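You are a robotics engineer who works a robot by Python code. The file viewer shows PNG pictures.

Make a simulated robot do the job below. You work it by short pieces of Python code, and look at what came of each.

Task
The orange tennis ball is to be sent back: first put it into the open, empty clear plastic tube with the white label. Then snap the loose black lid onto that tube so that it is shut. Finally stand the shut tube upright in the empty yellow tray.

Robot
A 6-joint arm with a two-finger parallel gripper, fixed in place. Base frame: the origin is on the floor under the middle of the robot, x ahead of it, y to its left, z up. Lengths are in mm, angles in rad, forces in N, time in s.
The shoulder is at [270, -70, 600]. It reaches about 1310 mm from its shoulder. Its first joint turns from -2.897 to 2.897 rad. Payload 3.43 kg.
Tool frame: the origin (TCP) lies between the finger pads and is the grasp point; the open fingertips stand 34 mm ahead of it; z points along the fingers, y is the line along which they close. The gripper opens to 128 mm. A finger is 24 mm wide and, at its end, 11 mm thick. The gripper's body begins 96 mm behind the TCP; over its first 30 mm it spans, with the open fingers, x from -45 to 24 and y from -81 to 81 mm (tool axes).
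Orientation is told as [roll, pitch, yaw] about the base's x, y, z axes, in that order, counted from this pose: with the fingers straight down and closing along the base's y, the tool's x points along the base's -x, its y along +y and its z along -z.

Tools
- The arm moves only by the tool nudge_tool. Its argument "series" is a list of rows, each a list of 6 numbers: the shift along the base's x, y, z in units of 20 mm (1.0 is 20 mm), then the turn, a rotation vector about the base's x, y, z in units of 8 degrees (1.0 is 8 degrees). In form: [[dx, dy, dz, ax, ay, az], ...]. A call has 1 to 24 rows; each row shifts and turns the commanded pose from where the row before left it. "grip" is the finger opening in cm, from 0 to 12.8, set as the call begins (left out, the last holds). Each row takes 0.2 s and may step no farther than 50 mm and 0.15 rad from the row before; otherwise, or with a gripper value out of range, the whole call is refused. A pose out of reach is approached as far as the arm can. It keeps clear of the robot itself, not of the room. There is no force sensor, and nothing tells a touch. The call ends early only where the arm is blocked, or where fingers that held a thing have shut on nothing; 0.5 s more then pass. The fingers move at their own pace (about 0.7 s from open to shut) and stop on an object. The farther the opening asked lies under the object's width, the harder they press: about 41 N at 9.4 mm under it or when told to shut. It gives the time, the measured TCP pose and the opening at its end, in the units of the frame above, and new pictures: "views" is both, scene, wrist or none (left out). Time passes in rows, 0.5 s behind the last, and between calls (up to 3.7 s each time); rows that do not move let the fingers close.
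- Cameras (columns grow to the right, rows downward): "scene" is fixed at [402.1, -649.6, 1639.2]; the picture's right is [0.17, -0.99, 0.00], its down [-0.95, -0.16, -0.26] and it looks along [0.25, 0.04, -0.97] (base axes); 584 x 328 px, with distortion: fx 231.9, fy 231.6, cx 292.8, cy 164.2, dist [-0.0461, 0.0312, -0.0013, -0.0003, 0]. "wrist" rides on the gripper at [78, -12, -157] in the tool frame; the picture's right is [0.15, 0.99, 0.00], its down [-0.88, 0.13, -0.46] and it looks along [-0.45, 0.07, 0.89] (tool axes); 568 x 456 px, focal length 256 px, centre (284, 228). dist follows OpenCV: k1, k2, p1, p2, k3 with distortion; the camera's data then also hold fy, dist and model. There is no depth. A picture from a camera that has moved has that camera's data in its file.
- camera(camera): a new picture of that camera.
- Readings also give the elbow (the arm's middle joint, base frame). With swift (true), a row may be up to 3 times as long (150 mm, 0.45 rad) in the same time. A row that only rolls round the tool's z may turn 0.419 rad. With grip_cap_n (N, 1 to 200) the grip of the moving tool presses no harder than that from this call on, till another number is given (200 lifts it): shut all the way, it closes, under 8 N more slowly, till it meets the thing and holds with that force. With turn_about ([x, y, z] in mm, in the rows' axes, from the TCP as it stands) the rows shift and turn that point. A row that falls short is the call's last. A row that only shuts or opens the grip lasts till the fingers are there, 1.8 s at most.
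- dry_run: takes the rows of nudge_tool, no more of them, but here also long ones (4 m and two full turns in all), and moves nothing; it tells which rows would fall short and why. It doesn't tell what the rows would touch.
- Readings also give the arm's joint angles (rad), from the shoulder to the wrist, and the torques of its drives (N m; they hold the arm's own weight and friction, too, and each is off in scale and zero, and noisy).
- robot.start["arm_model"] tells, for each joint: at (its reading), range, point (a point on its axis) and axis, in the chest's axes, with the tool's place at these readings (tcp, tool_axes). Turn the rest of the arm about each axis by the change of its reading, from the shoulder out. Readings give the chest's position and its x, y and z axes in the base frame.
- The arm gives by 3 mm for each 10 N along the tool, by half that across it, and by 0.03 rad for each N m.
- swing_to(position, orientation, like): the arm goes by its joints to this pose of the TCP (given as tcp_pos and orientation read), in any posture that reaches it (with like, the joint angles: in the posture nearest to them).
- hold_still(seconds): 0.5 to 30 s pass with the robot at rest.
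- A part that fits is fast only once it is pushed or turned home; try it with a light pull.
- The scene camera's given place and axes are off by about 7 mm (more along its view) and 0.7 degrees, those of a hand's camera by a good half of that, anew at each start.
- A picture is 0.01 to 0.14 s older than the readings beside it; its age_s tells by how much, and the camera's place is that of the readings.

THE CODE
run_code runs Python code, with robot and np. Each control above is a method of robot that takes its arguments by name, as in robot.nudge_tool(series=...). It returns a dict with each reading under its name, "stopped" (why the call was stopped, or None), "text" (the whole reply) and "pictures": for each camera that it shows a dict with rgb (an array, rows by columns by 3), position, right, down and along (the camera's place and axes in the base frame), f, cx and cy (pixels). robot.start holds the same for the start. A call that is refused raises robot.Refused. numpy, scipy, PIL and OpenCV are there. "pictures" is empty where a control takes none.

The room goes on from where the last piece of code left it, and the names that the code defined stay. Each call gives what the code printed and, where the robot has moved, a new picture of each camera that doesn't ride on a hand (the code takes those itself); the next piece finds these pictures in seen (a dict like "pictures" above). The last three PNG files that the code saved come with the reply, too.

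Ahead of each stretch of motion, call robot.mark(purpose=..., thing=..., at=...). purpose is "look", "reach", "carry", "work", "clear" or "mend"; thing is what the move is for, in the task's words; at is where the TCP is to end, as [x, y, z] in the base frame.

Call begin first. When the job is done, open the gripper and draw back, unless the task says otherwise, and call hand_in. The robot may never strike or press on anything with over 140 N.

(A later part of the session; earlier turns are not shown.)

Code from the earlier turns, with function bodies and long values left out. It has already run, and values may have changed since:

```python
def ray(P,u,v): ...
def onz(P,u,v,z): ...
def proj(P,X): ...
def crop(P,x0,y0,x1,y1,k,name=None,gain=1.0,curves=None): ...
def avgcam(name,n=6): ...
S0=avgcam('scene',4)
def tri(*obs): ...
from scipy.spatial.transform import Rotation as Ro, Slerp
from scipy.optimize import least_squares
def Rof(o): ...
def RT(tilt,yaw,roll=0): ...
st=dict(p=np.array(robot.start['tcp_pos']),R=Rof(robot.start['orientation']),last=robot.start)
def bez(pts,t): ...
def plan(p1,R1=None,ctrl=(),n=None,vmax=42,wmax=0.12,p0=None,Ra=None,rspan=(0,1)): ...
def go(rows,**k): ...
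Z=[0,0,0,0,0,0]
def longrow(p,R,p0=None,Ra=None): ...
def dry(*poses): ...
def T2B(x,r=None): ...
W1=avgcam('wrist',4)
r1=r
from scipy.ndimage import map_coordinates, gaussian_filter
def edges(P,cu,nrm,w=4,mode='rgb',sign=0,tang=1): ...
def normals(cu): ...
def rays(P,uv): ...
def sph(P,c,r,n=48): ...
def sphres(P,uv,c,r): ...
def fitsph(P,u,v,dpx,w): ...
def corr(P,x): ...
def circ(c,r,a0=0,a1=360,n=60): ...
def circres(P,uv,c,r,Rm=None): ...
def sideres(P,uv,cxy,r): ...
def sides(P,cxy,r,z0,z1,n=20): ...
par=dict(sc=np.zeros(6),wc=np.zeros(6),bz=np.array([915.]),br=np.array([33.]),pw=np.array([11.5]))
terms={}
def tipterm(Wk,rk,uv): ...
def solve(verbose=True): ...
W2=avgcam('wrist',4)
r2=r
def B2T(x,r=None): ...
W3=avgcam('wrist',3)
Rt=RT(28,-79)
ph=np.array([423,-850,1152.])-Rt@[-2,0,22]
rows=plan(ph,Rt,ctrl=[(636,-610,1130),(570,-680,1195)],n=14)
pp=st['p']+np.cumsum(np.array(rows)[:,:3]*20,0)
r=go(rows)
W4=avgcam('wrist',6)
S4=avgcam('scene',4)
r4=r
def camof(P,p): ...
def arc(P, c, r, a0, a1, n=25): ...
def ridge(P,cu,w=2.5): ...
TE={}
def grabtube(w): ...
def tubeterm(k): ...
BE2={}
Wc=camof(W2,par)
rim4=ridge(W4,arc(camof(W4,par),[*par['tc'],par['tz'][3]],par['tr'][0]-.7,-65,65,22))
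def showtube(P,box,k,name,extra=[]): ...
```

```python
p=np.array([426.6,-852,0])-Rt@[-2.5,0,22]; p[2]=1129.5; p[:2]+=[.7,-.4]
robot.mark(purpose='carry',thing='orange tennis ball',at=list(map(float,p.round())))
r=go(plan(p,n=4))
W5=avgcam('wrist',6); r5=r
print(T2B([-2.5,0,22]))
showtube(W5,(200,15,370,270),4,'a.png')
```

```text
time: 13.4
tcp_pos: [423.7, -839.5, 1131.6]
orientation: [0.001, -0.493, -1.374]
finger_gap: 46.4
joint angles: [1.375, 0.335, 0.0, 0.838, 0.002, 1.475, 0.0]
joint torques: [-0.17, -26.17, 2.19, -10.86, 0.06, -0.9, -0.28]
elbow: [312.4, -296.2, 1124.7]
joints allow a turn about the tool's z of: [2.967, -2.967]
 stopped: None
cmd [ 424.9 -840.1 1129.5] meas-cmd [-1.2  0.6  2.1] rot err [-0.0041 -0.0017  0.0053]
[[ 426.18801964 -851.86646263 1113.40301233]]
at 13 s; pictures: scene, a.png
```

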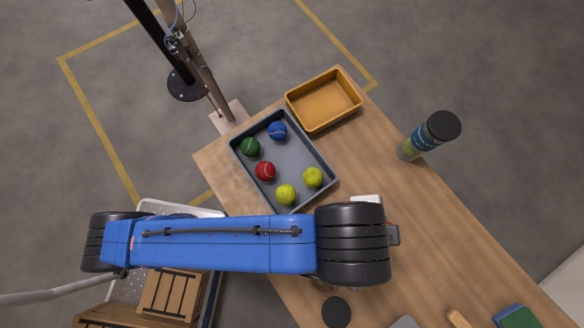

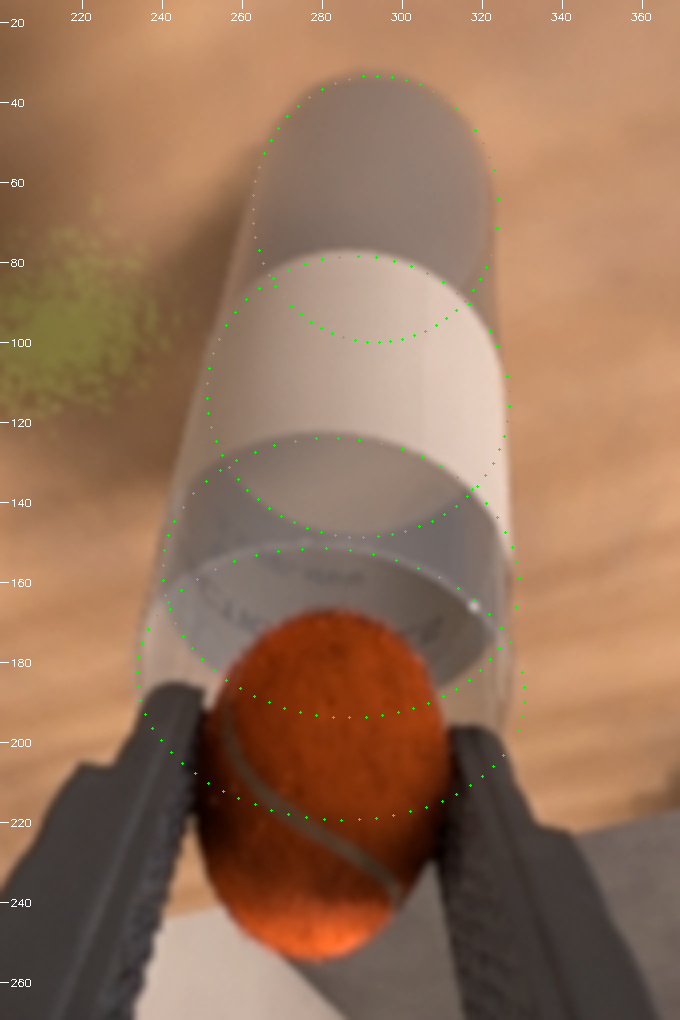

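```python
robot.mark(purpose='clear',thing='orange tennis ball',at=list(map(float,st['p'].round())))
r=go([Z],grip=10.6)
W6=avgcam('wrist',6); r6=r; S6=avgcam('scene',4)
showtube(W6,(200,15,370,270),4,'a.png')
Sc=camof(S0,par)
c=onz(Sc,335.7,312.5,892)
cu=proj(Sc,circ(c,41));e,s=edges(S0,cu,normals(cu),2);eL0=e[e[:,1]<325]
f=least_squares(lambda x:circres(Sc,eL0,[x[0],x[1],890],x[2]),[*c[:2],41]).x;print(f)
crop(S0,310,285,365,328,16,'b.png',gain=2,curves=[eL0,proj(Sc,circ([f[0],f[1],890],f[2]))])
Wc=camof(W4,par)
for n,(u,v) in dict(g1=(146,119),g2=(88,154),g3=(30,0),g4=(0,88)).items(): print(n,onz(Wc,u,v,900).round())
print(onz(Sc,406,313,900))
crop(W4,370,165,470,300,7,'c.png',gain=1.8)
```

```text
time: 14.6
tcp_pos: [424.0, -839.7, 1131.7]
orientation: [-0.001, -0.488, -1.375]
finger_gap: 106.4
joint angles: [1.374, 0.339, 0.0, 0.831, 0.0, 1.482, 0.002]
joint torques: [-0.47, -26.15, 2.13, -10.16, -0.02, -0.92, -0.21]
elbow: [314.8, -300.1, 1126.8]
joints allow a turn about the tool's z of: [2.967, -2.967]
 stopped: None
cmd [ 424.9 -840.1 1129.5] meas-cmd [-0.9  0.4  2.2] rot err [0.0005 0.001  0.0033]
[ 187.58931364 -822.41251609   43.48919053]
g1 [  224. -1017.   900.]
g2 [  108. -1142.   900.]
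g3 [ 106. -898.  900.]
g4 [   10. -1045.   900.]
[  221.30122427 -1019.15310346   900.        ]
at 15 s; pictures: scene, a.png, b.png, c.png
```

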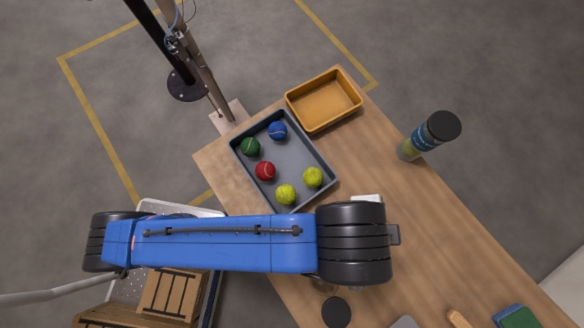

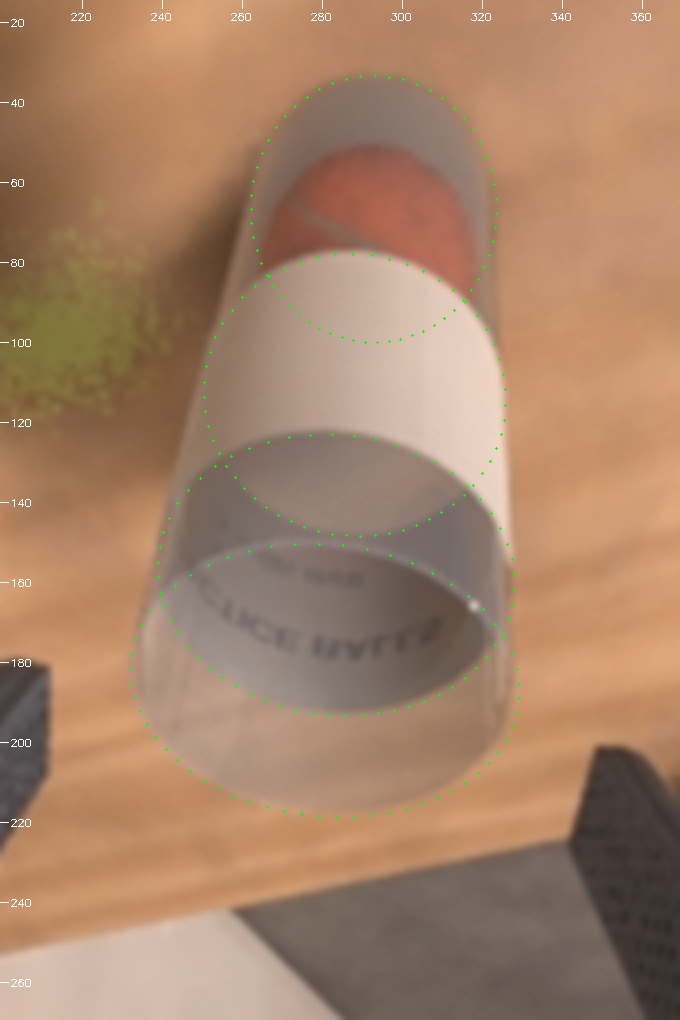

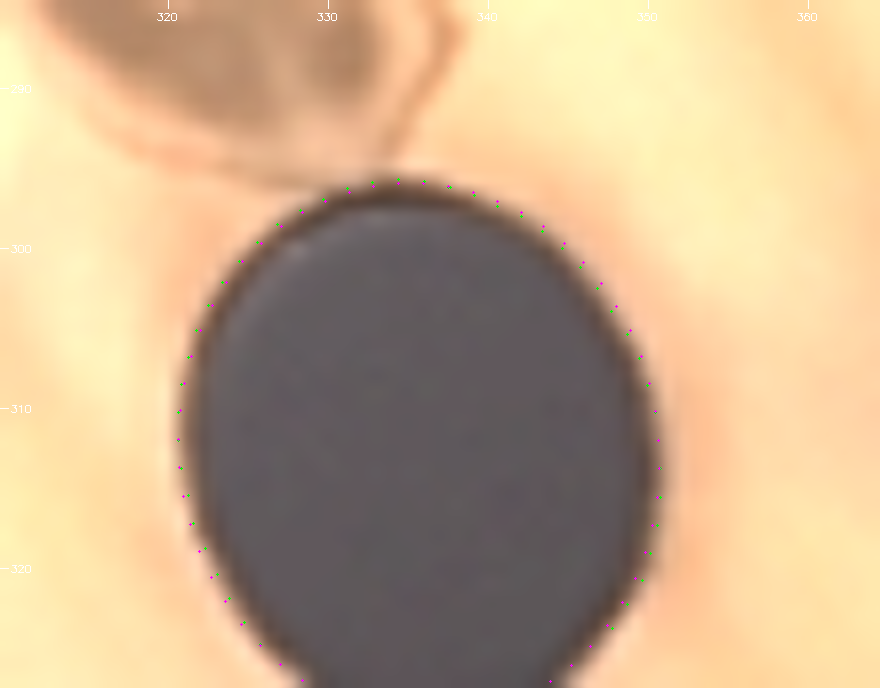

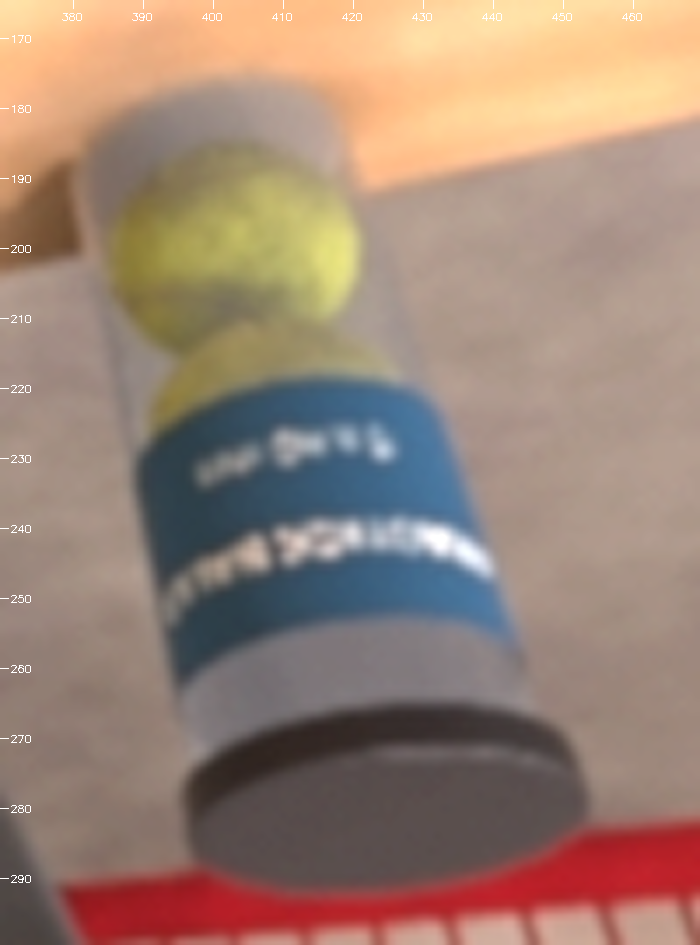

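```python
Rl=RT(18,-96)
lid=np.array([187,-823,880.])
ph=lid+[0,0,6]-Rl[:,2]*(34+60)
rows=plan(ph,Rl,ctrl=[(420,-835,1185),(215,-800,1215),(190,-775,1110)],n=12,rspan=(0.08,0.9))
pp=st['p']+np.cumsum(np.array(rows)[:,:3]*20,0)
for p in pp: print(p.round(),np.hypot(*(p[:2]-par['tc'])).round())
d=robot.dry_run(series=rows)['text'];print(d)
assert 'every row' in d and all(p[2]>1135 for p in pp[1:] if np.hypot(*(p[:2]-par['tc']))<135)
robot.mark(purpose='reach',thing='loose black lid',at=[188,-814,918])
r=go(rows)
W7=avgcam('wrist',6); r7=r; S7=avgcam('scene',4)
Wc=camof(W7,par)
crop(W7,0,0,568,340,3,'w.png',gain=1.2)
crop(W7,220,110,350,220,8,'a.png',gain=2,curves=[proj(Wc,circ(lid,42)),proj(Wc,circ(lid+[0,0,12],42))])
```

```text
[ 423. -839. 1137.] 13.0
[ 408. -835. 1153.] 25.0
[ 373. -828. 1168.] 58.0
[ 332. -819. 1173.] 100.0
[ 291. -809. 1168.] 142.0
[ 253. -800. 1151.] 180.0
[ 223. -793. 1123.] 211.0
[ 204. -789. 1085.] 231.0
[ 194. -788. 1044.] 241.0
[ 191. -791. 1006.] 244.0
[ 190. -793.  983.] 243.0
[ 190. -794.  975.] 243.0
every row is in reach
time: 17.5
tcp_pos: [187.9, -794.3, 976.6]
orientation: [-0.002, -0.312, -1.669]
finger_gap: 106.4
joint angles: [1.688, 0.211, 0.0, 1.312, 0.003, 1.304, -0.016]
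joint torques: [-0.77, -23.01, 2.45, -11.78, -0.06, -0.48, -0.18]
elbow: [252.9, -232.2, 1151.1]
joints allow a turn about the tool's z of: [2.967, -2.967]
 stopped: None
cmd [ 190.  -794.1  975.4] meas-cmd [-2.1 -0.2  1.2] rot err [0.0023 0.0017 0.0059]
at 17 s; pictures: scene, w.png, a.png
```

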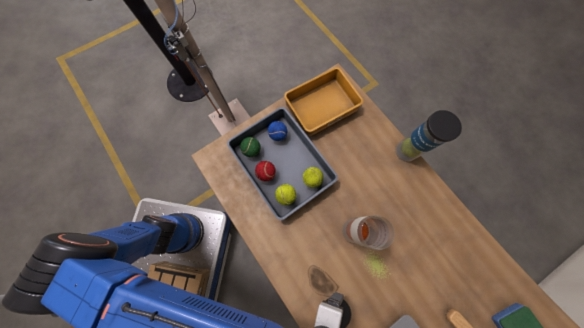

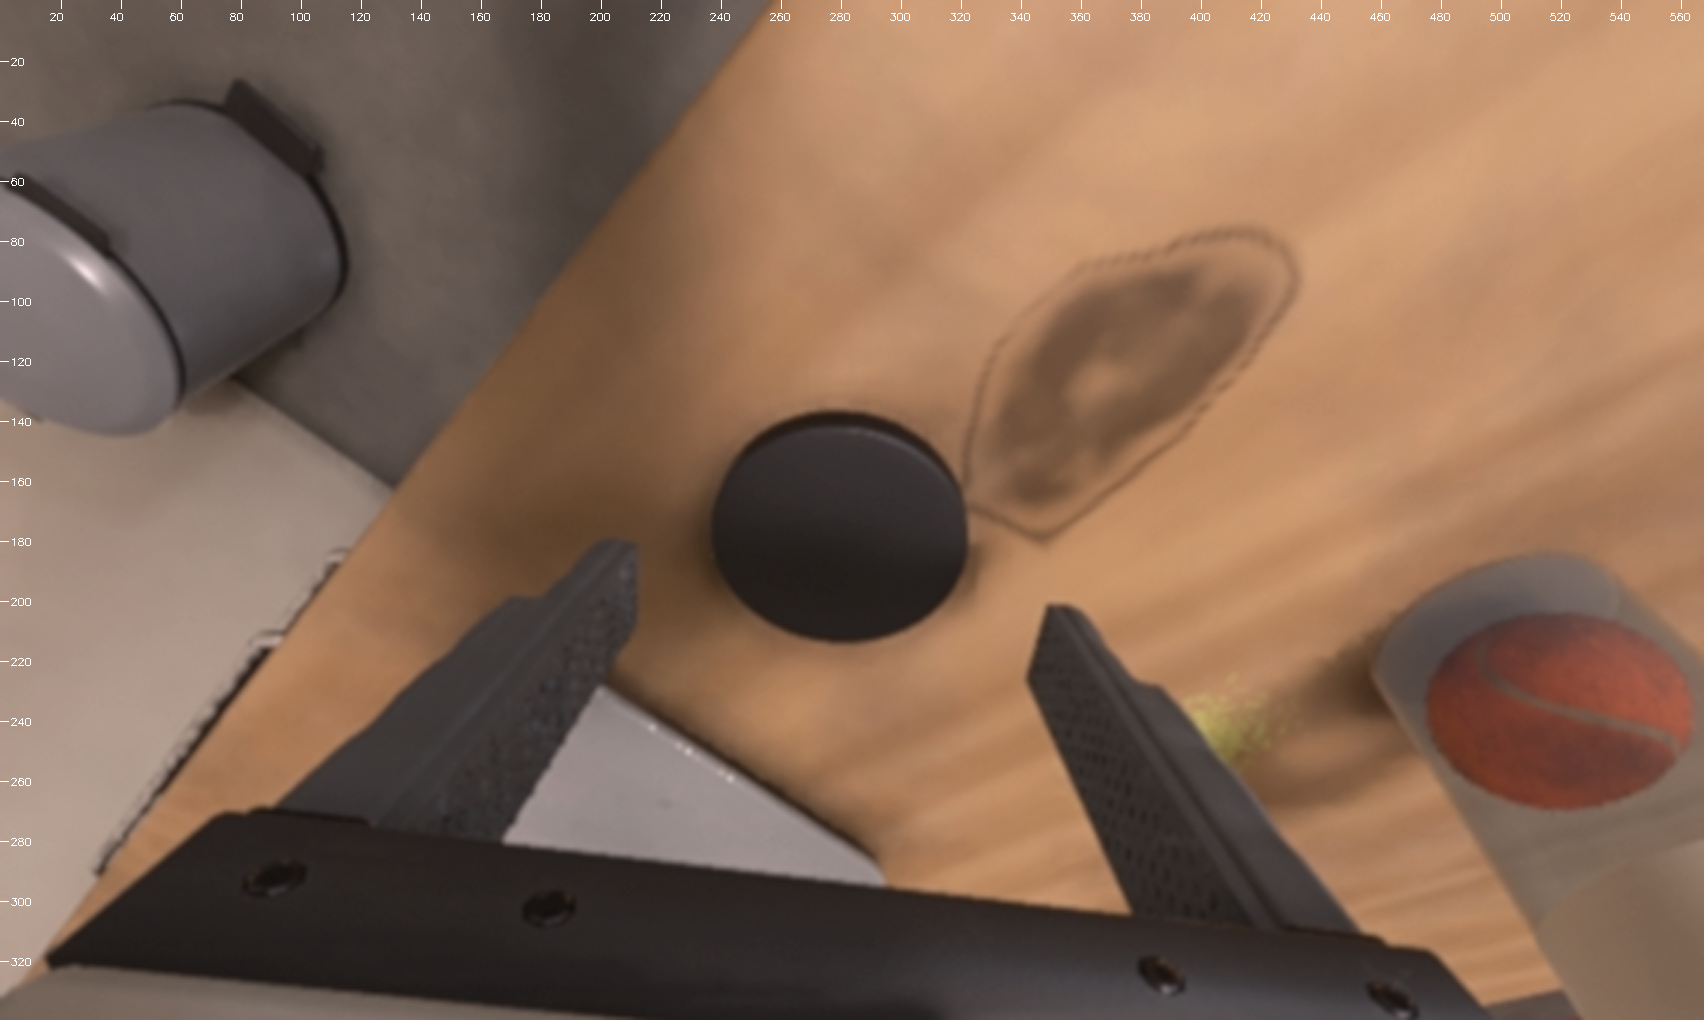

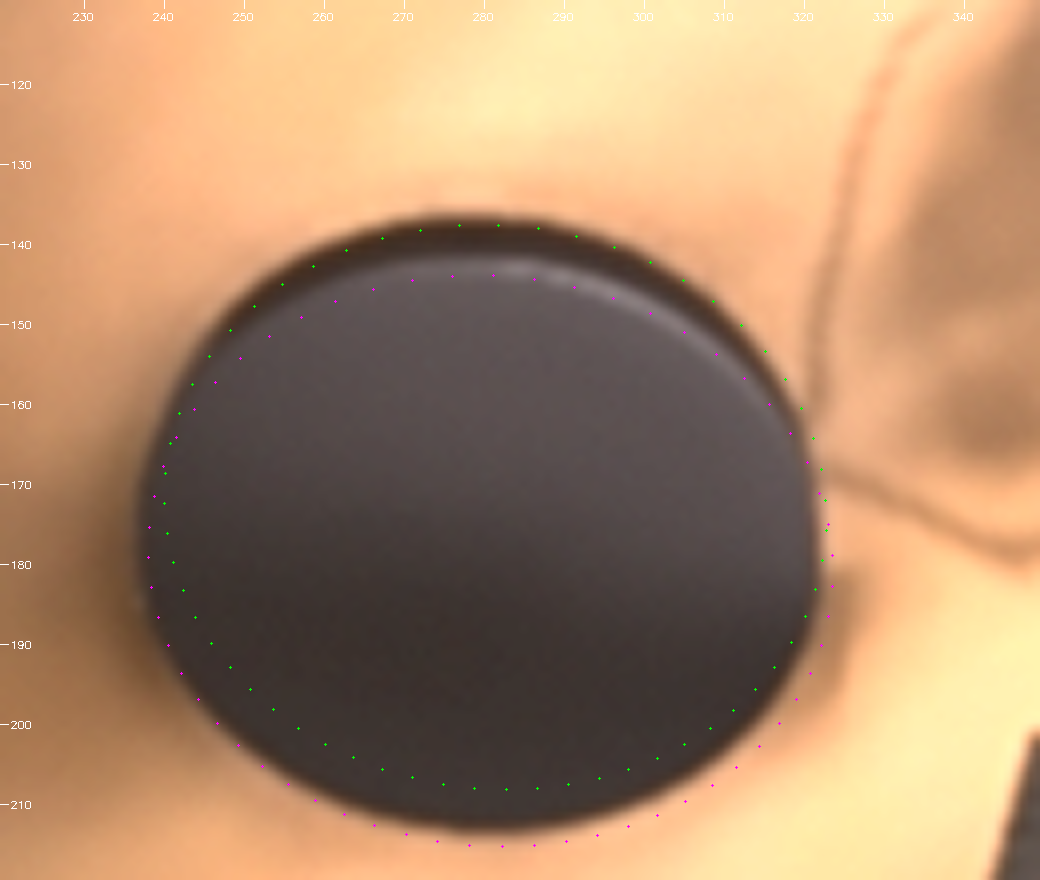

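```python
views={'W1':(W1,r1),'W2':(W2,r2),'W4':(W4,r4),'W6':(W6,r6),'W7':(W7,r7)}
def addview(k,P,r):
    P['key']=k;P['tcp']=np.array(r['tcp_pos']);par['n'+k]=np.zeros(6);terms['pn'+k]=lambda p:p['n'+k]/[.4,.4,.4,.12,.12,.12]
for k,(P,r_) in views.items(): addview(k,P,r_)
def camof(P,p):
    Q=corr(P,p['sc'] if 'dist' in P else p['wc'])
    if 'key' in P:
        x=p['n'+P['key']];Rm=Ro.from_rotvec(np.radians(x[3:])).as_matrix()
        Q['position']=P['tcp']+Rm@(Q['position']-P['tcp'])+x[:3]
        for a in('right','down','along'):Q[a]=Rm@Q[a]
    return Q
par.update(lc=np.array([186,-822.]),lr=np.array([42.]),lz=np.array([880.,891.]))
def lidedges(P,c,r,z0,z1,w=3,aa=75):
    Q=camof(P,par);o=[]
    for i,z,a0,a1 in((0,z0,-aa,aa),(1,z1,180-aa,180+aa)):
        cu=arc(Q,[*c,z],r,a0,a1,24);e,s=edges(P,cu,normals(cu),w,'gray');o.append((i,e[e[:,1]<325]))
    return o
LE={'W7':(W7,lidedges(W7,par['lc'],42,880,891)),'S0':(S0,lidedges(S0,par['lc'],42,880,891,1.5))}
terms['lid']=lambda p:np.concatenate([circres(camof(P,p),e,[*p['lc'],p['lz'][i]],p['lr'][0])/.7 for P,o in LE.values() for i,e in o])
def tubeobs(P,L,zs,w=2.5):
    Q=camof(P,par);o=[]
    for i,a0,a1 in L:
        cu=arc(Q,[*par['tc'],par['tz'][i]],par['tr'][0],a0,a1,max(6,int((a1-a0)/7)))
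        e,s=edges(P,cu,normals(cu),w,'lab' if i in(0,3) else 'rgb');o.append((i,e))
    if zs:
        for cu in sides(Q,par['tc'],par['tr'][0],*zs,10):
            e,s=edges(P,cu,normals(cu),w,'lab');o.append((-1,e[cu[:,0]<562]))
    return (P,o)
TE['W6']=tubeobs(W6,[(0,-70,70),(1,-70,70),(2,-70,70),(2,110,250),(3,100,260)],(900,1050))
TE['W7']=tubeobs(W7,[(0,-70,70)],(890,950),4)
for k in('W6','W7'):terms['tube'+k]=tubeterm(k)
terms['t6']=tipterm(W6:=W6,r6,[(212,181),(211.5,207.5),(349,200.7),(341.8,226)]) if False else terms['t0']
del terms['t6']
solve()
Sc=camof(S0,par);Wc=camof(W7,par)
print('knot',tri((Sc,338,286.3),(Wc,347.5,179)))
showtube(W7,(430,160,568,330),6,'b.png',[np.concatenate([e for _,e in TE['W7'][1]])])
crop(W7,220,110,350,220,8,'a.png',gain=2,curves=[proj(Wc,circ([*par['lc'],z],par['lr'][0])) for z in par['lz']])
```

```text
sc [ 7.39 -2.17  3.23  0.17  0.14 -0.16] +- [3.29 2.46 1.42 0.19 0.26 0.15]
wc [ 2.81  1.44  2.67  0.07  0.57 -0.15] +- [0.49 0.55 0.89 0.11 0.11 0.09]
bz [916.09] +- [0.95]
br [32.78] +- [0.12]
pw [11.29] +- [0.37]
orange [ 639.79 -625.5 ] +- [0.5  0.99]
blue [ 703.07 -554.92] +- [0.65 0.87]
green [ 632.93 -477.57] +- [0.54 0.76]
red [ 562.42 -541.01] +- [0.43 0.8 ]
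y1 [ 499.14 -618.64] +- [0.53 0.96]
y2 [ 567.54 -694.23] +- [0.57 1.19]
tc [ 425.93 -851.26] +- [0.55 0.96]
tr [38.5] +- [0.14]
tz [ 879.97  986.34 1057.6  1089.62] +- [1.22 1.05 0.99 0.96]
nW1 [-0.01  0.02  0.07 -0.04  0.01 -0.01] +- [0.39 0.39 0.39 0.11 0.11 0.1 ]
nW2 [-0.15  2.12  0.09 -0.02  0.02  0.03] +- [0.29 0.47 0.36 0.12 0.11 0.1 ]
nW4 [-0.3  -0.51 -0.84  0.01 -0.01 -0.01] +- [0.43 0.47 0.74 0.09 0.09 0.12]
nW6 [0.48 0.02 0.48 0.06 0.02 0.01] +- [0.46 0.34 0.6  0.1  0.09 0.12]
nW7 [-0.08  0.25  0.01  0.05 -0.01  0.04] +- [0.39 0.46 0.39 0.13 0.11 0.11]
lc [ 185.41 -823.22] +- [0.55 1.51]
lr [42.78] +- [0.39]
lz [877.47 887.33] +- [2.41 2.07]
{'prior': 0.77, 'ballsS': 0.57, 'ballsW': 0.34, 't0': 0.95, 't1': 1.05, 'ts1': 0.46, 'tubeW4': 0.66, 'tubeW1': 0.64, 'tubeS0': 0.4, 'ballsW2': 0.21, 'rim4': 0.67, 'pnW1': 0.17, 'pnW2': 2.17, 'pnW4': 1.05, 'pnW6': 0.73, 'pnW7': 0.34, 'lid': 0.16, 'tubeW6': 0.57, 'tubeW7': 0.82}
knot (array([ 255.16643385, -822.46082044,  875.90442531]), [0.2, 0.2])
at 17 s; pictures: b.png, a.png
```

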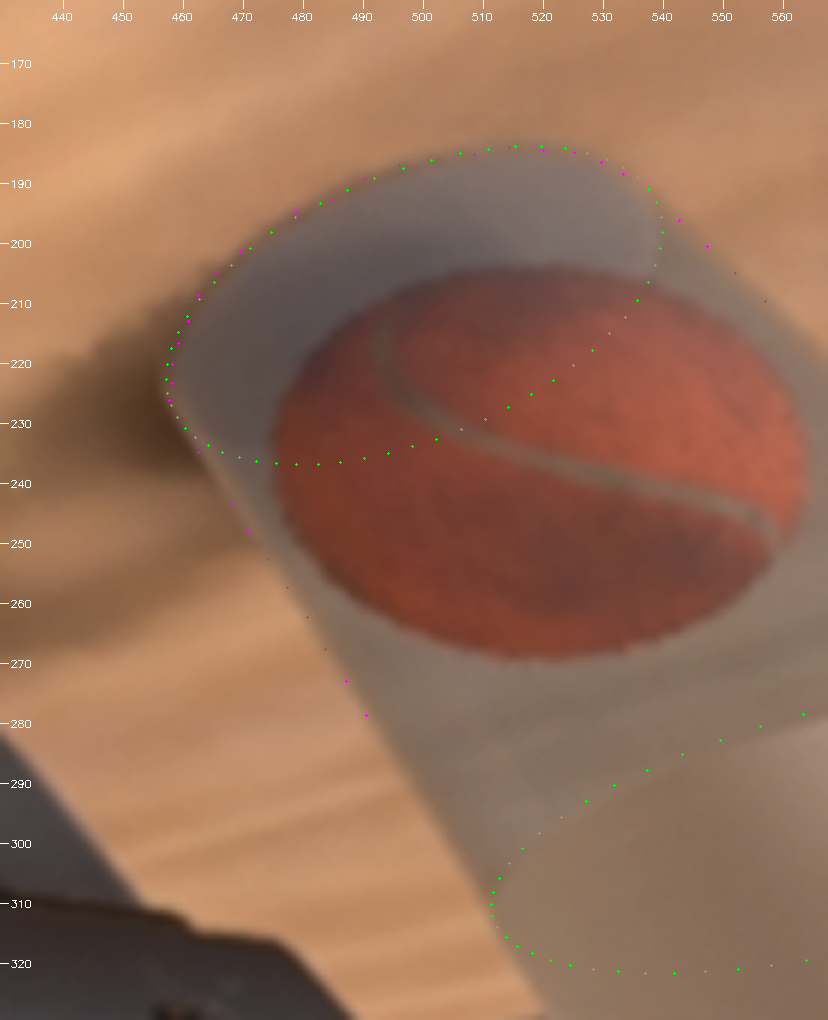

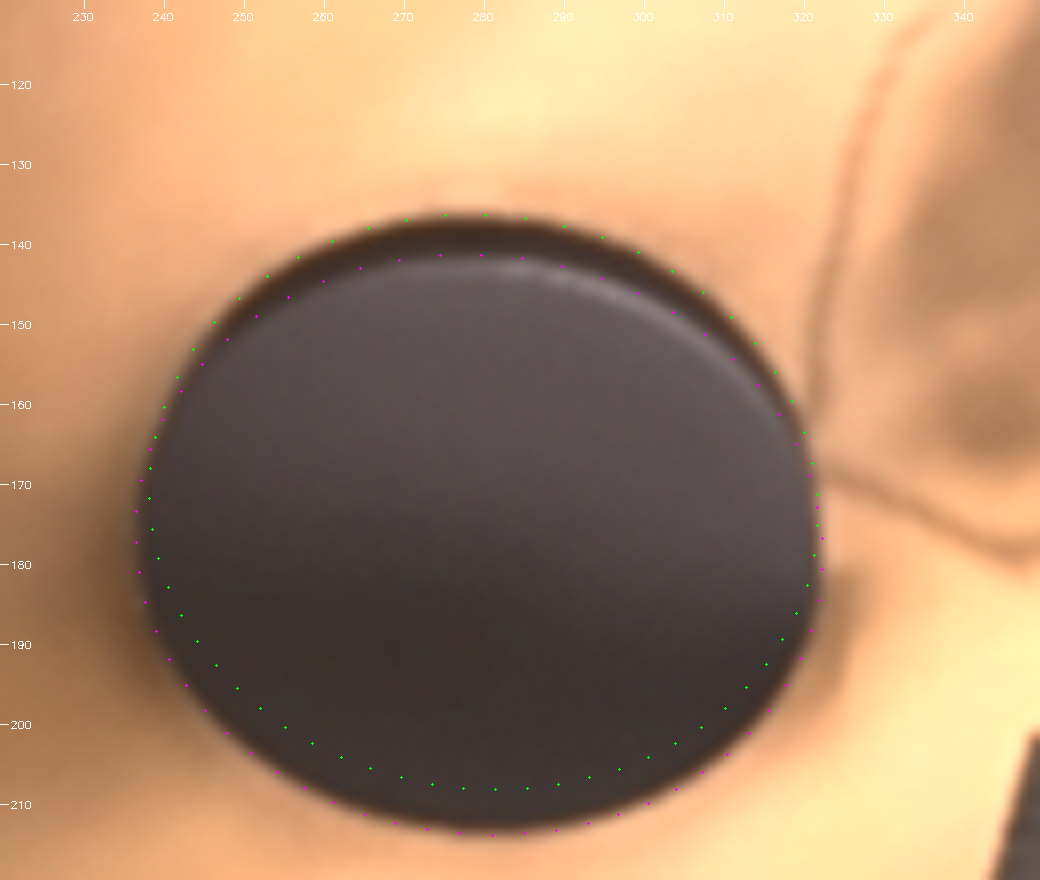

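```python
p=np.array([185.5,-822.2,0])-Rl@[3.5,0,34]+[1.4,0,0]; p[2]=916.2
r=go(plan(p,n=5))
W8=avgcam('wrist',6); r8=r; addview('W8',W8,r8)
LE['W8']=(W8,lidedges(W8,par['lc'],par['lr'][0],*par['lz'],4))
solve(False)
print({k:par[k].round(2) for k in('lc','lr','lz','wc','nW7','nW8','tz')})
print('lid in tool',B2T([*par['lc'],par['lz'][0]]),B2T([*par['lc'],par['lz'][1]]))
print(T2B([[11.5,53,34],[11.5,-53,34],[3.5,0,34]]))
Wc=camof(W8,par)
crop(W8,180,130,400,270,6,'a.png',gain=2,curves=[proj(Wc,circ([*par['lc'],z],par['lr'][0])) for z in par['lz']])
# table height from the wood pattern in the two wrist pictures
g=np.array([(x,y) for x in np.arange(235,320,1.) for y in np.arange(-830,-730,1.)])
def samp(P,X): 
    uv=proj(camof(P,par),X); im=np.log(P['rgb'].astype(float).mean(2)+5); im=gaussian_filter(im,.7)-gaussian_filter(im,6); return map_coordinates(im,[uv[:,1],uv[:,0]],order=1),uv
for z in np.arange(872,886,1.):
    X=np.c_[g,np.full(len(g),z)];a,_=samp(W7,X);b,uv=samp(W8,X);ok=uv[:,1]<195
    print(z,np.corrcoef(a[ok],b[ok])[0,1].round(3))
```

```text
time: 19.0
tcp_pos: [186.1, -815.6, 919.4]
orientation: [-0.002, -0.312, -1.669]
finger_gap: 106.4
joint angles: [1.686, 0.241, 0.0, 1.389, 0.003, 1.196, -0.016]
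joint torques: [-0.49, -24.09, 2.21, -11.95, -0.08, -0.67, -0.2]
elbow: [248.2, -248.8, 1147.3]
joints allow a turn about the tool's z of: [2.967, -2.967]
 stopped: None
cmd [ 187.7 -815.1  916.2] meas-cmd [-1.6 -0.5  3.2] rot err [0.0023 0.0017 0.0059]
{'lc': array([ 185.51, -823.32]), 'lr': array([42.74]), 'lz': array([877.73, 887.55]), 'wc': array([ 2.77,  1.37,  2.68,  0.05,  0.58, -0.15]), 'nW7': array([-0.01,  0.1 ,  0.06,  0.03, -0.02,  0.04]), 'nW8': array([-0.07,  0.15, -0.05,  0.01, -0.  , -0.  ]), 'tz': array([ 880.13,  986.4 , 1057.61, 1089.63])}
lid in tool [ 5.42636706  0.25554135 42.03751388] [ 2.41074662  0.23684182 32.68776132]
[[ 238.82348817 -820.31649752  883.4105787 ]
 [ 133.3407989  -809.85888999  883.61234353]
 [ 185.33564434 -822.66478218  885.96716265]]
872.0 0.941
873.0 0.949
874.0 0.954
875.0 0.958
876.0 0.96
877.0 0.956
878.0 0.948
879.0 0.939
880.0 0.928
881.0 0.911
882.0 0.891
883.0 0.869
884.0 0.846
885.0 0.818
at 19 s; pictures: scene, a.png
```

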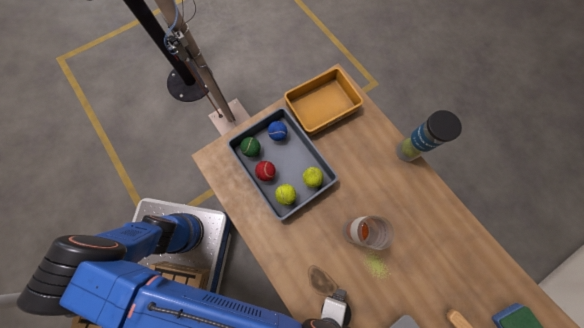

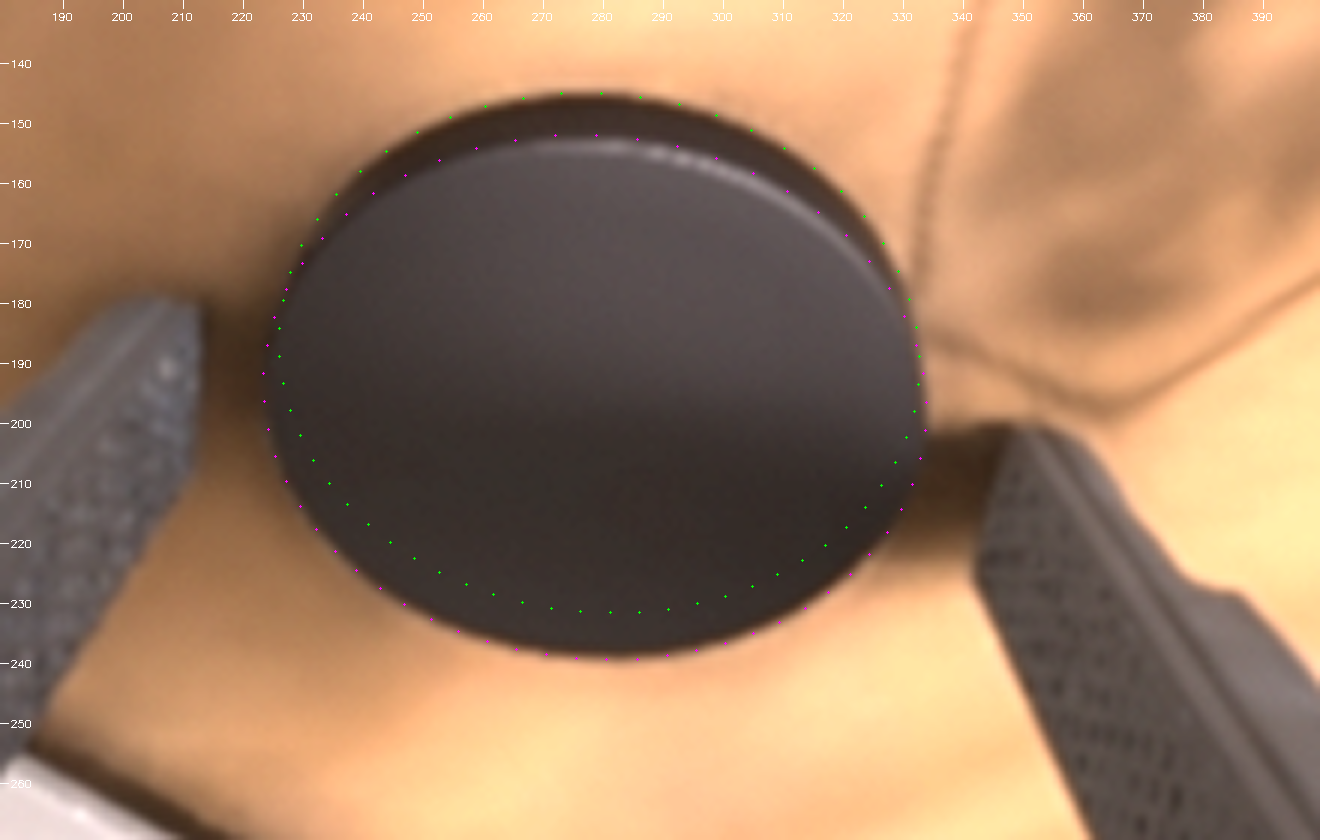

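```python
r=go(plan(st['p']+[0.1,-0.8,-4.8],n=2))
W9=avgcam('wrist',6); r9=r; addview('W9',W9,r9)
LE['W9']=(W9,lidedges(W9,par['lc'],par['lr'][0],*par['lz'],4))
solve(False)
print({k:par[k].round(2) for k in('lc','lr','lz','nW9')})
print('lid in tool',B2T([*par['lc'],par['lz'][0]]),B2T([*par['lc'],par['lz'][1]]))
print(T2B([[11.5,53,34],[11.5,-53,34],[3.5,0,34]]))
crop(W9,180,130,400,270,6,'a.png',gain=2)
```

```text
time: 19.5
tcp_pos: [187.4, -816.4, 915.7]
orientation: [0.0, -0.317, -1.672]
finger_gap: 106.2
joint angles: [1.686, 0.241, 0.0, 1.396, 0.007, 1.187, -0.016]
joint torques: [-0.51, -20.68, 2.18, -8.67, -0.26, 0.35, -0.04]
elbow: [248.2, -248.8, 1147.3]
joints allow a turn about the tool's z of: [2.967, -2.967]
 stopped: None
cmd [ 187.8 -815.9  911.4] meas-cmd [-0.4 -0.5  4.3] rot err [-0.0028  0.0003  0.0035]
{'lc': array([ 185.39, -823.04]), 'lr': array([42.69]), 'lz': array([877.83, 887.88]), 'nW9': array([ 0.23, -0.24, -0.12,  0.02, -0.02,  0.  ])}
lid in tool [ 5.3357218  -1.32677615 38.10928856] [ 2.20111886 -1.32677615 28.55441466]
[[ 240.16201429 -821.427707    879.80930468]
 [ 134.70438685 -810.71842059  879.80930468]
 [ 186.66522362 -823.63556831  882.30304423]]
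at 20 s; pictures: scene, a.png
```

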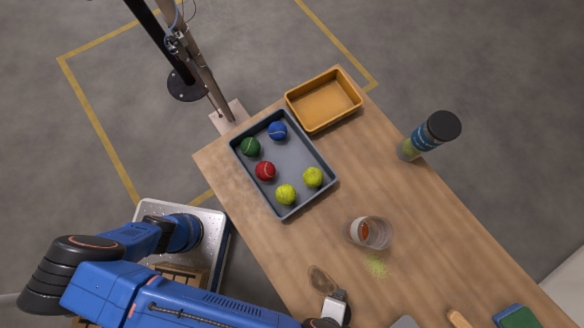

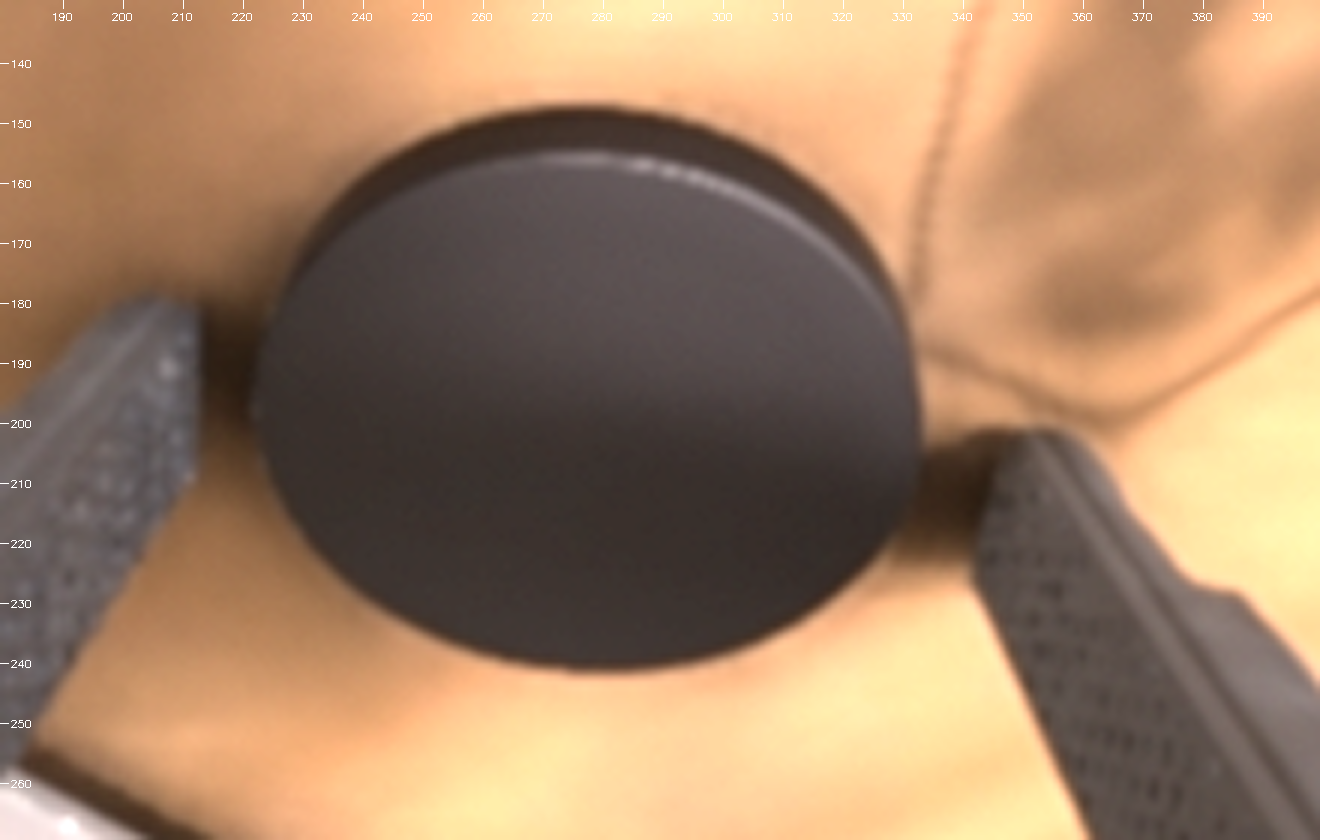

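```python
r=go([[-0.5/20,0,1.6/20,0,0,0],Z,Z,Z],grip=0,grip_cap_n=30)
W10=avgcam('wrist',6); r10=r
Wc=camof(W10,par)
crop(W10,180,130,400,270,6,'a.png',gain=2,curves=[proj(Wc,circ([*par['lc'],z],par['lr'][0])) for z in par['lz']])
```

```text
time: 20.6
tcp_pos: [187.1, -816.2, 915.8]
orientation: [0.0, -0.314, -1.673]
finger_gap: 85.2
joint angles: [1.686, 0.241, 0.0, 1.396, 0.007, 1.19, -0.017]
joint torques: [0.13, -22.1, 1.98, -10.51, -0.16, -0.06, -0.14]
elbow: [248.2, -248.8, 1147.3]
joints allow a turn about the tool's z of: [2.967, -2.967]
 stopped: None
cmd [ 187.3 -815.9  913. ] meas-cmd [-0.2 -0.3  2.8] rot err [ 0.0002 -0.      0.0025]
at 21 s; pictures: scene, a.png
```

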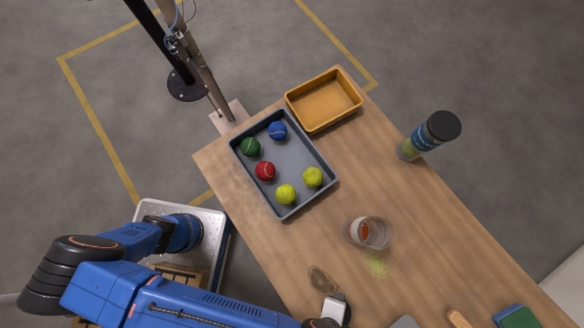

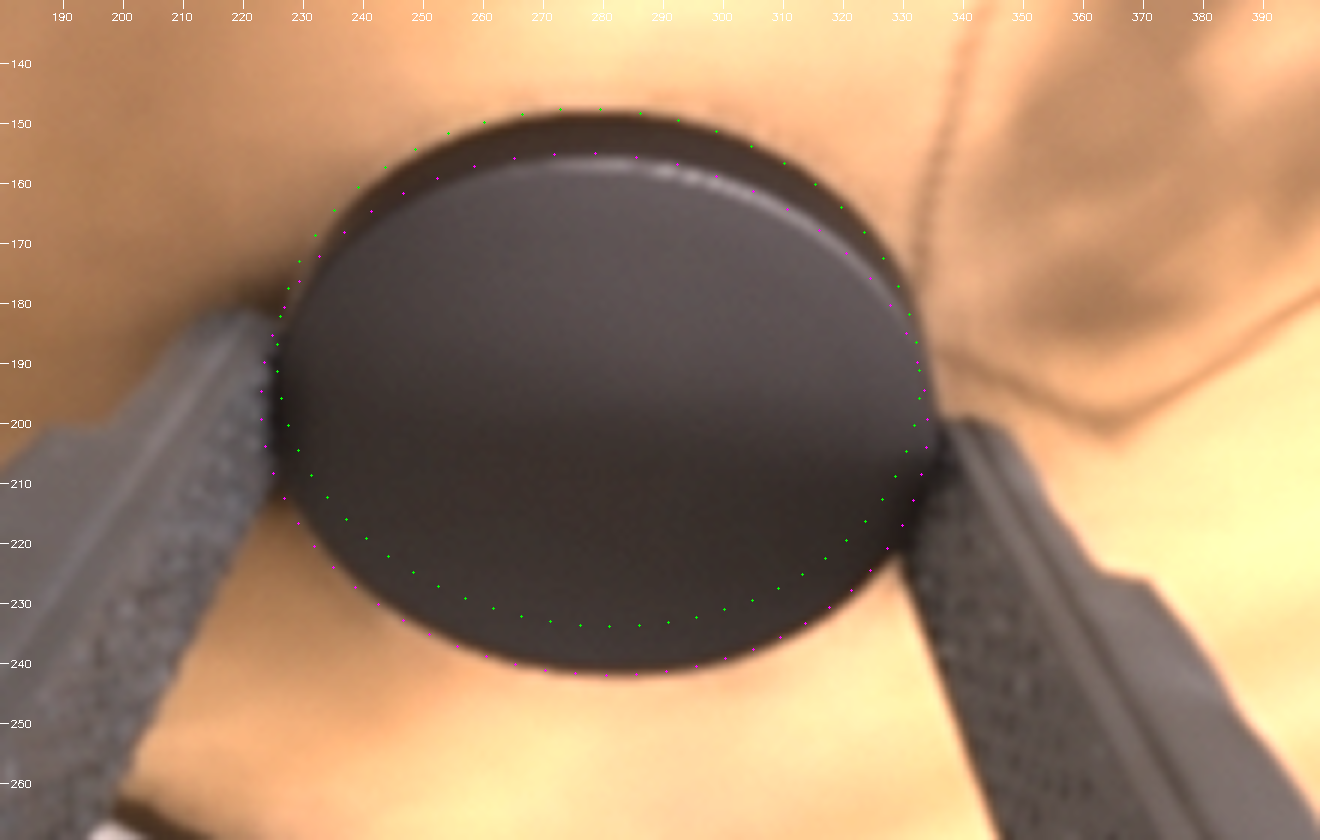

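```python
Rp=RT(18,-79)
lt=np.array([4.8,0,36.5])
p=np.array([*par['tc'],0])-Rp@lt+[0.8,0,0]; p[2]=1139
rows=plan(p,Rp,ctrl=[(187,-812,1130),(215,-815,1170)],n=14,rspan=(0.08,0.95))
pp=st['p']+np.cumsum(np.array(rows)[:,:3]*20,0)
for q in pp: print(q.round(),np.hypot(*(q[:2]-par['tc'])).round())
d=robot.dry_run(series=rows)['text'];print(d)
```

```text
[ 187. -816.  919.] 241.0
[ 187. -815.  937.] 241.0
[ 188. -815.  968.] 241.0
[ 190. -815. 1007.] 239.0
[ 195. -815. 1045.] 234.0
[ 205. -815. 1083.] 224.0
[ 225. -817. 1116.] 204.0
[ 257. -821. 1138.] 172.0
[ 294. -826. 1147.] 134.0
[ 333. -832. 1148.] 95.0
[ 372. -837. 1146.] 56.0
[ 402. -841. 1142.] 26.0
[ 419. -844. 1140.] 10.0
[ 425. -845. 1139.] 7.0
every row is in reach
at 21 s; pictures: scene
```

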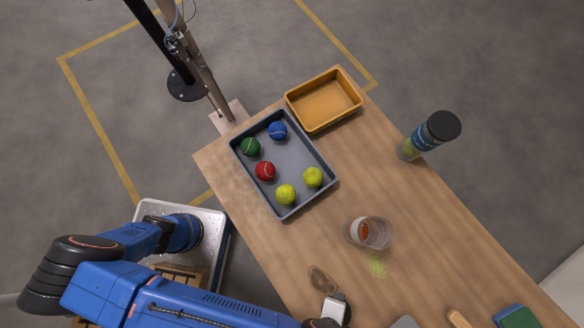

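```python
robot.mark(purpose='carry',thing='loose black lid',at=[424,-845,1122])
r=go(rows,grip_cap_n=40)
W11=avgcam('wrist',8); r11=r; addview('W11',W11,r11)
Wc=camof(W11,par)
showtube(W11,(200,15,370,270),4,'a.png')
crop(W11,180,130,400,270,6,'b.png',gain=2,curves=[proj(camof(W10,par),circ([*par['lc'],z],par['lr'][0])) for z in par['lz']])
```

```text
time: 23.9
tcp_pos: [424.3, -844.7, 1141.2]
orientation: [0.004, -0.313, -1.383]
finger_gap: 84.8
joint angles: [1.375, 0.541, 0.0, 0.421, 0.002, 1.864, 0.007]
joint torques: [-0.26, -31.19, 2.21, -8.45, 0.06, -0.71, -0.29]
elbow: [335.4, -395.8, 1067.7]
joints allow a turn about the tool's z of: [2.967, -2.967]
 stopped: None
cmd [ 425.4 -844.7 1139. ] meas-cmd [-1.1 -0.   2.2] rot err [ 0.0019 -0.0035 -0.003 ]
at 24 s; pictures: scene, a.png, b.png
```

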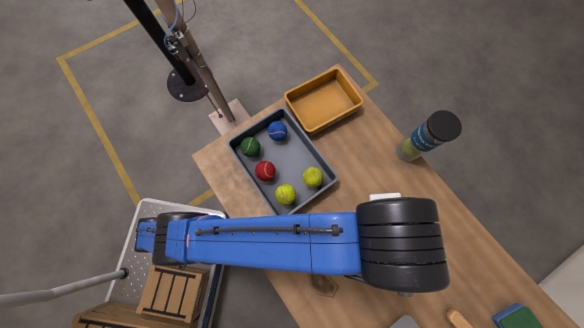

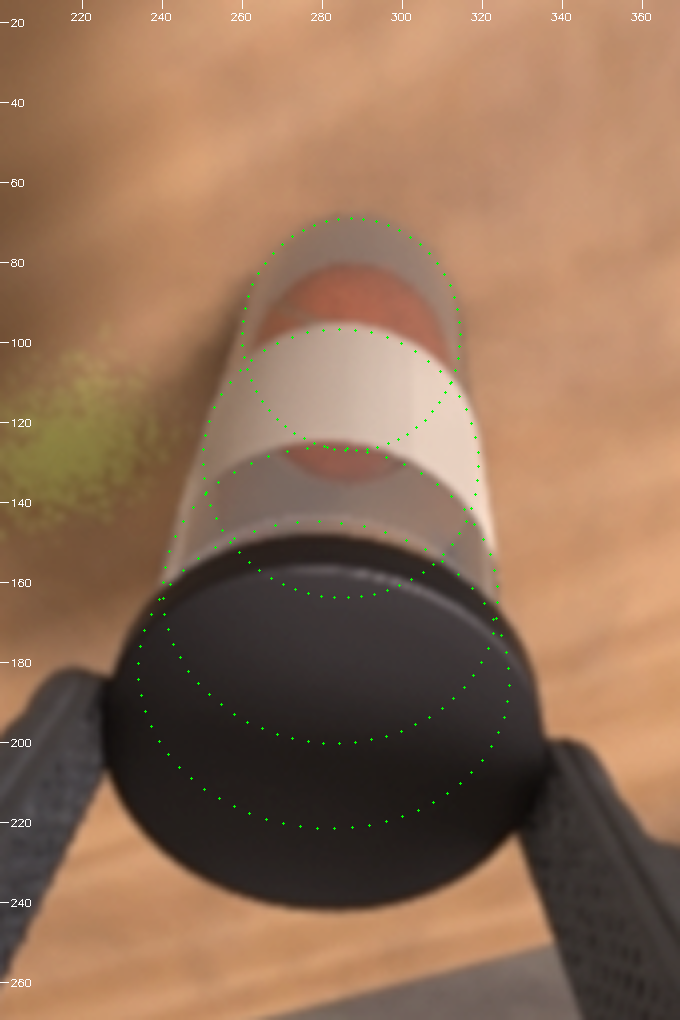

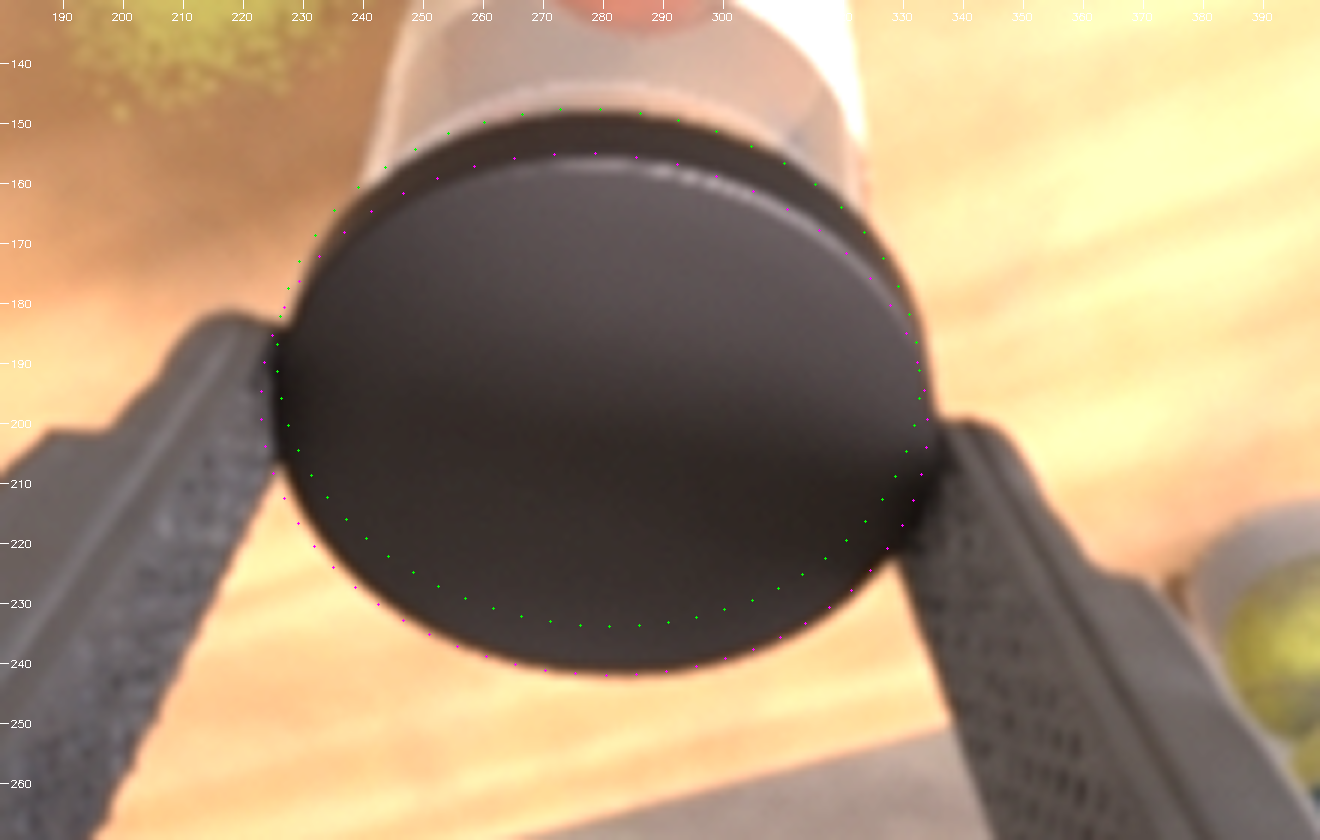

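```python
TE['W11']=tubeobs(W11,[(0,-70,70),(1,-70,70),(2,-55,55)],(920,1050),3.5)
terms['tubeW11']=tubeterm('W11')
for k in ('W1','W2','W4','W6','W7','W8','W9','W11'):
    terms['pn'+k]=(lambda k:lambda p:p['n'+k]/[.7,.7,.7,.15,.15,.15])(k)
terms['table']=lambda p:np.r_[(p['lz'][0]-879.5)/1,(p['lr']-42.8)/.4]
solve(False)
rim11=ridge(W11,arc(camof(W11,par),[*par['tc'],par['tz'][3]],par['tr'][0]-.7,-35,35,14),1.5)
rim6=ridge(W6,arc(camof(W6,par),[*par['tc'],par['tz'][3]],par['tr'][0]-.7,-65,65,22),2)
terms['rim6']=lambda p:circres(camof(W6,p),rim6,[*p['tc'],p['tz'][3]],p['tr'][0]-.7)/.8
solve()
Wc=camof(W11,par)
def fitlid(P,r_,R=None):
    Q=camof(P,par);R=par['lr'][0] if R is None else R;h=np.diff(par['lz'])[0]
    c=T2B(lt+[0,0,1],r_)[0];o=lidedges(P,c[:2],R,c[2],c[2]+h,3,65)
    s=least_squares(lambda c:np.concatenate([circres(Q,e,c+[0,0,i*h],R) for i,e in o]),c,loss='soft_l1',f_scale=.5)
    return s.x,np.sqrt(np.mean(s.fun**2))
c,rms=fitlid(W11,r11);print('lid',c,rms,B2T(c),'offset',par['tc']-c[:2], 'rim res',circres(Wc,rim11,[*par['tc'],par['tz'][3]],par['tr'][0]-.7).mean())
showtube(W11,(215,55,345,250),5,'a.png',[proj(Wc,circ(c,par['lr'][0]))])
```

```text
sc [ 7.26 -2.4   2.8   0.15  0.1  -0.12] +- [3.28 2.44 1.44 0.19 0.26 0.12]
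wc [ 2.83  1.76  2.27  0.13  0.56 -0.13] +- [0.54 0.54 0.81 0.11 0.12 0.1 ]
bz [916.64] +- [1.02]
br [32.75] +- [0.13]
pw [11.31] +- [0.37]
orange [ 639.58 -624.84] +- [0.52 0.99]
blue [ 702.85 -554.36] +- [0.68 0.86]
green [ 632.8  -477.13] +- [0.56 0.72]
red [ 562.3  -540.47] +- [0.43 0.78]
y1 [ 499.05 -617.98] +- [0.53 0.97]
y2 [ 567.39 -693.48] +- [0.57 1.18]
tc [ 425.66 -850.59] +- [0.54 0.89]
tr [38.42] +- [0.14]
tz [ 880.78  986.92 1058.28 1090.36] +- [1.18 1.05 1.01 0.99]
nW1 [-0.08  0.01  0.22 -0.09  0.02 -0.02] +- [0.65 0.68 0.69 0.15 0.14 0.13]
nW2 [-0.28  2.49  0.27 -0.04  0.03  0.03] +- [0.35 0.49 0.53 0.15 0.13 0.12]
nW4 [-0.4  -0.74 -1.24  0.03 -0.02 -0.01] +- [0.47 0.6  0.87 0.1  0.1  0.15]
nW6 [ 0.23  0.29  0.68  0.01 -0.    0.  ] +- [0.45 0.53 0.75 0.1  0.1  0.15]
nW7 [-0.13  0.4   0.22  0.04 -0.02  0.07] +- [0.46 0.52 0.55 0.15 0.14 0.14]
lc [ 185.44 -822.21] +- [0.51 0.92]
lr [42.61] +- [0.23]
lz [878.97 888.73] +- [0.96 0.95]
nW8 [-0.19  0.58  0.18 -0.01 -0.   -0.  ] +- [0.43 0.51 0.5  0.15 0.14 0.15]
nW9 [ 0.26 -0.1  -0.13  0.02 -0.02  0.  ] +- [0.43 0.48 0.49 0.15 0.15 0.15]
nW11 [ 0.36 -1.26 -0.04  0.08  0.03  0.  ] +- [0.48 0.63 0.66 0.12 0.12 0.15]
{'prior': 0.76, 'ballsS': 0.53, 'ballsW': 0.34, 't0': 0.87, 't1': 1.15, 'ts1': 0.37, 'tubeW4': 0.65, 'tubeW1': 0.63, 'tubeS0': 0.4, 'ballsW2': 0.19, 'rim4': 0.66, 'pnW1': 0.3, 'pnW2': 1.48, 'pnW4': 0.88, 'pnW6': 0.45, 'pnW7': 0.35, 'lid': 0.18, 'tubeW6': 0.57, 'tubeW7': 0.8, 'pnW8': 0.37, 'pnW9': 0.2, 'pnW11': 0.8, 'tubeW11': 0.98, 'table': 0.51, 'rim6': 0.65}
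lid [ 427.01756446 -851.84546024 1102.61777563] 0.10979390884295138 [ 4.71854883  1.1796549  39.03043053] offset [-1.35754955  1.2551464 ] rim res 0.9352872748740729
at 24 s; pictures: a.png
```

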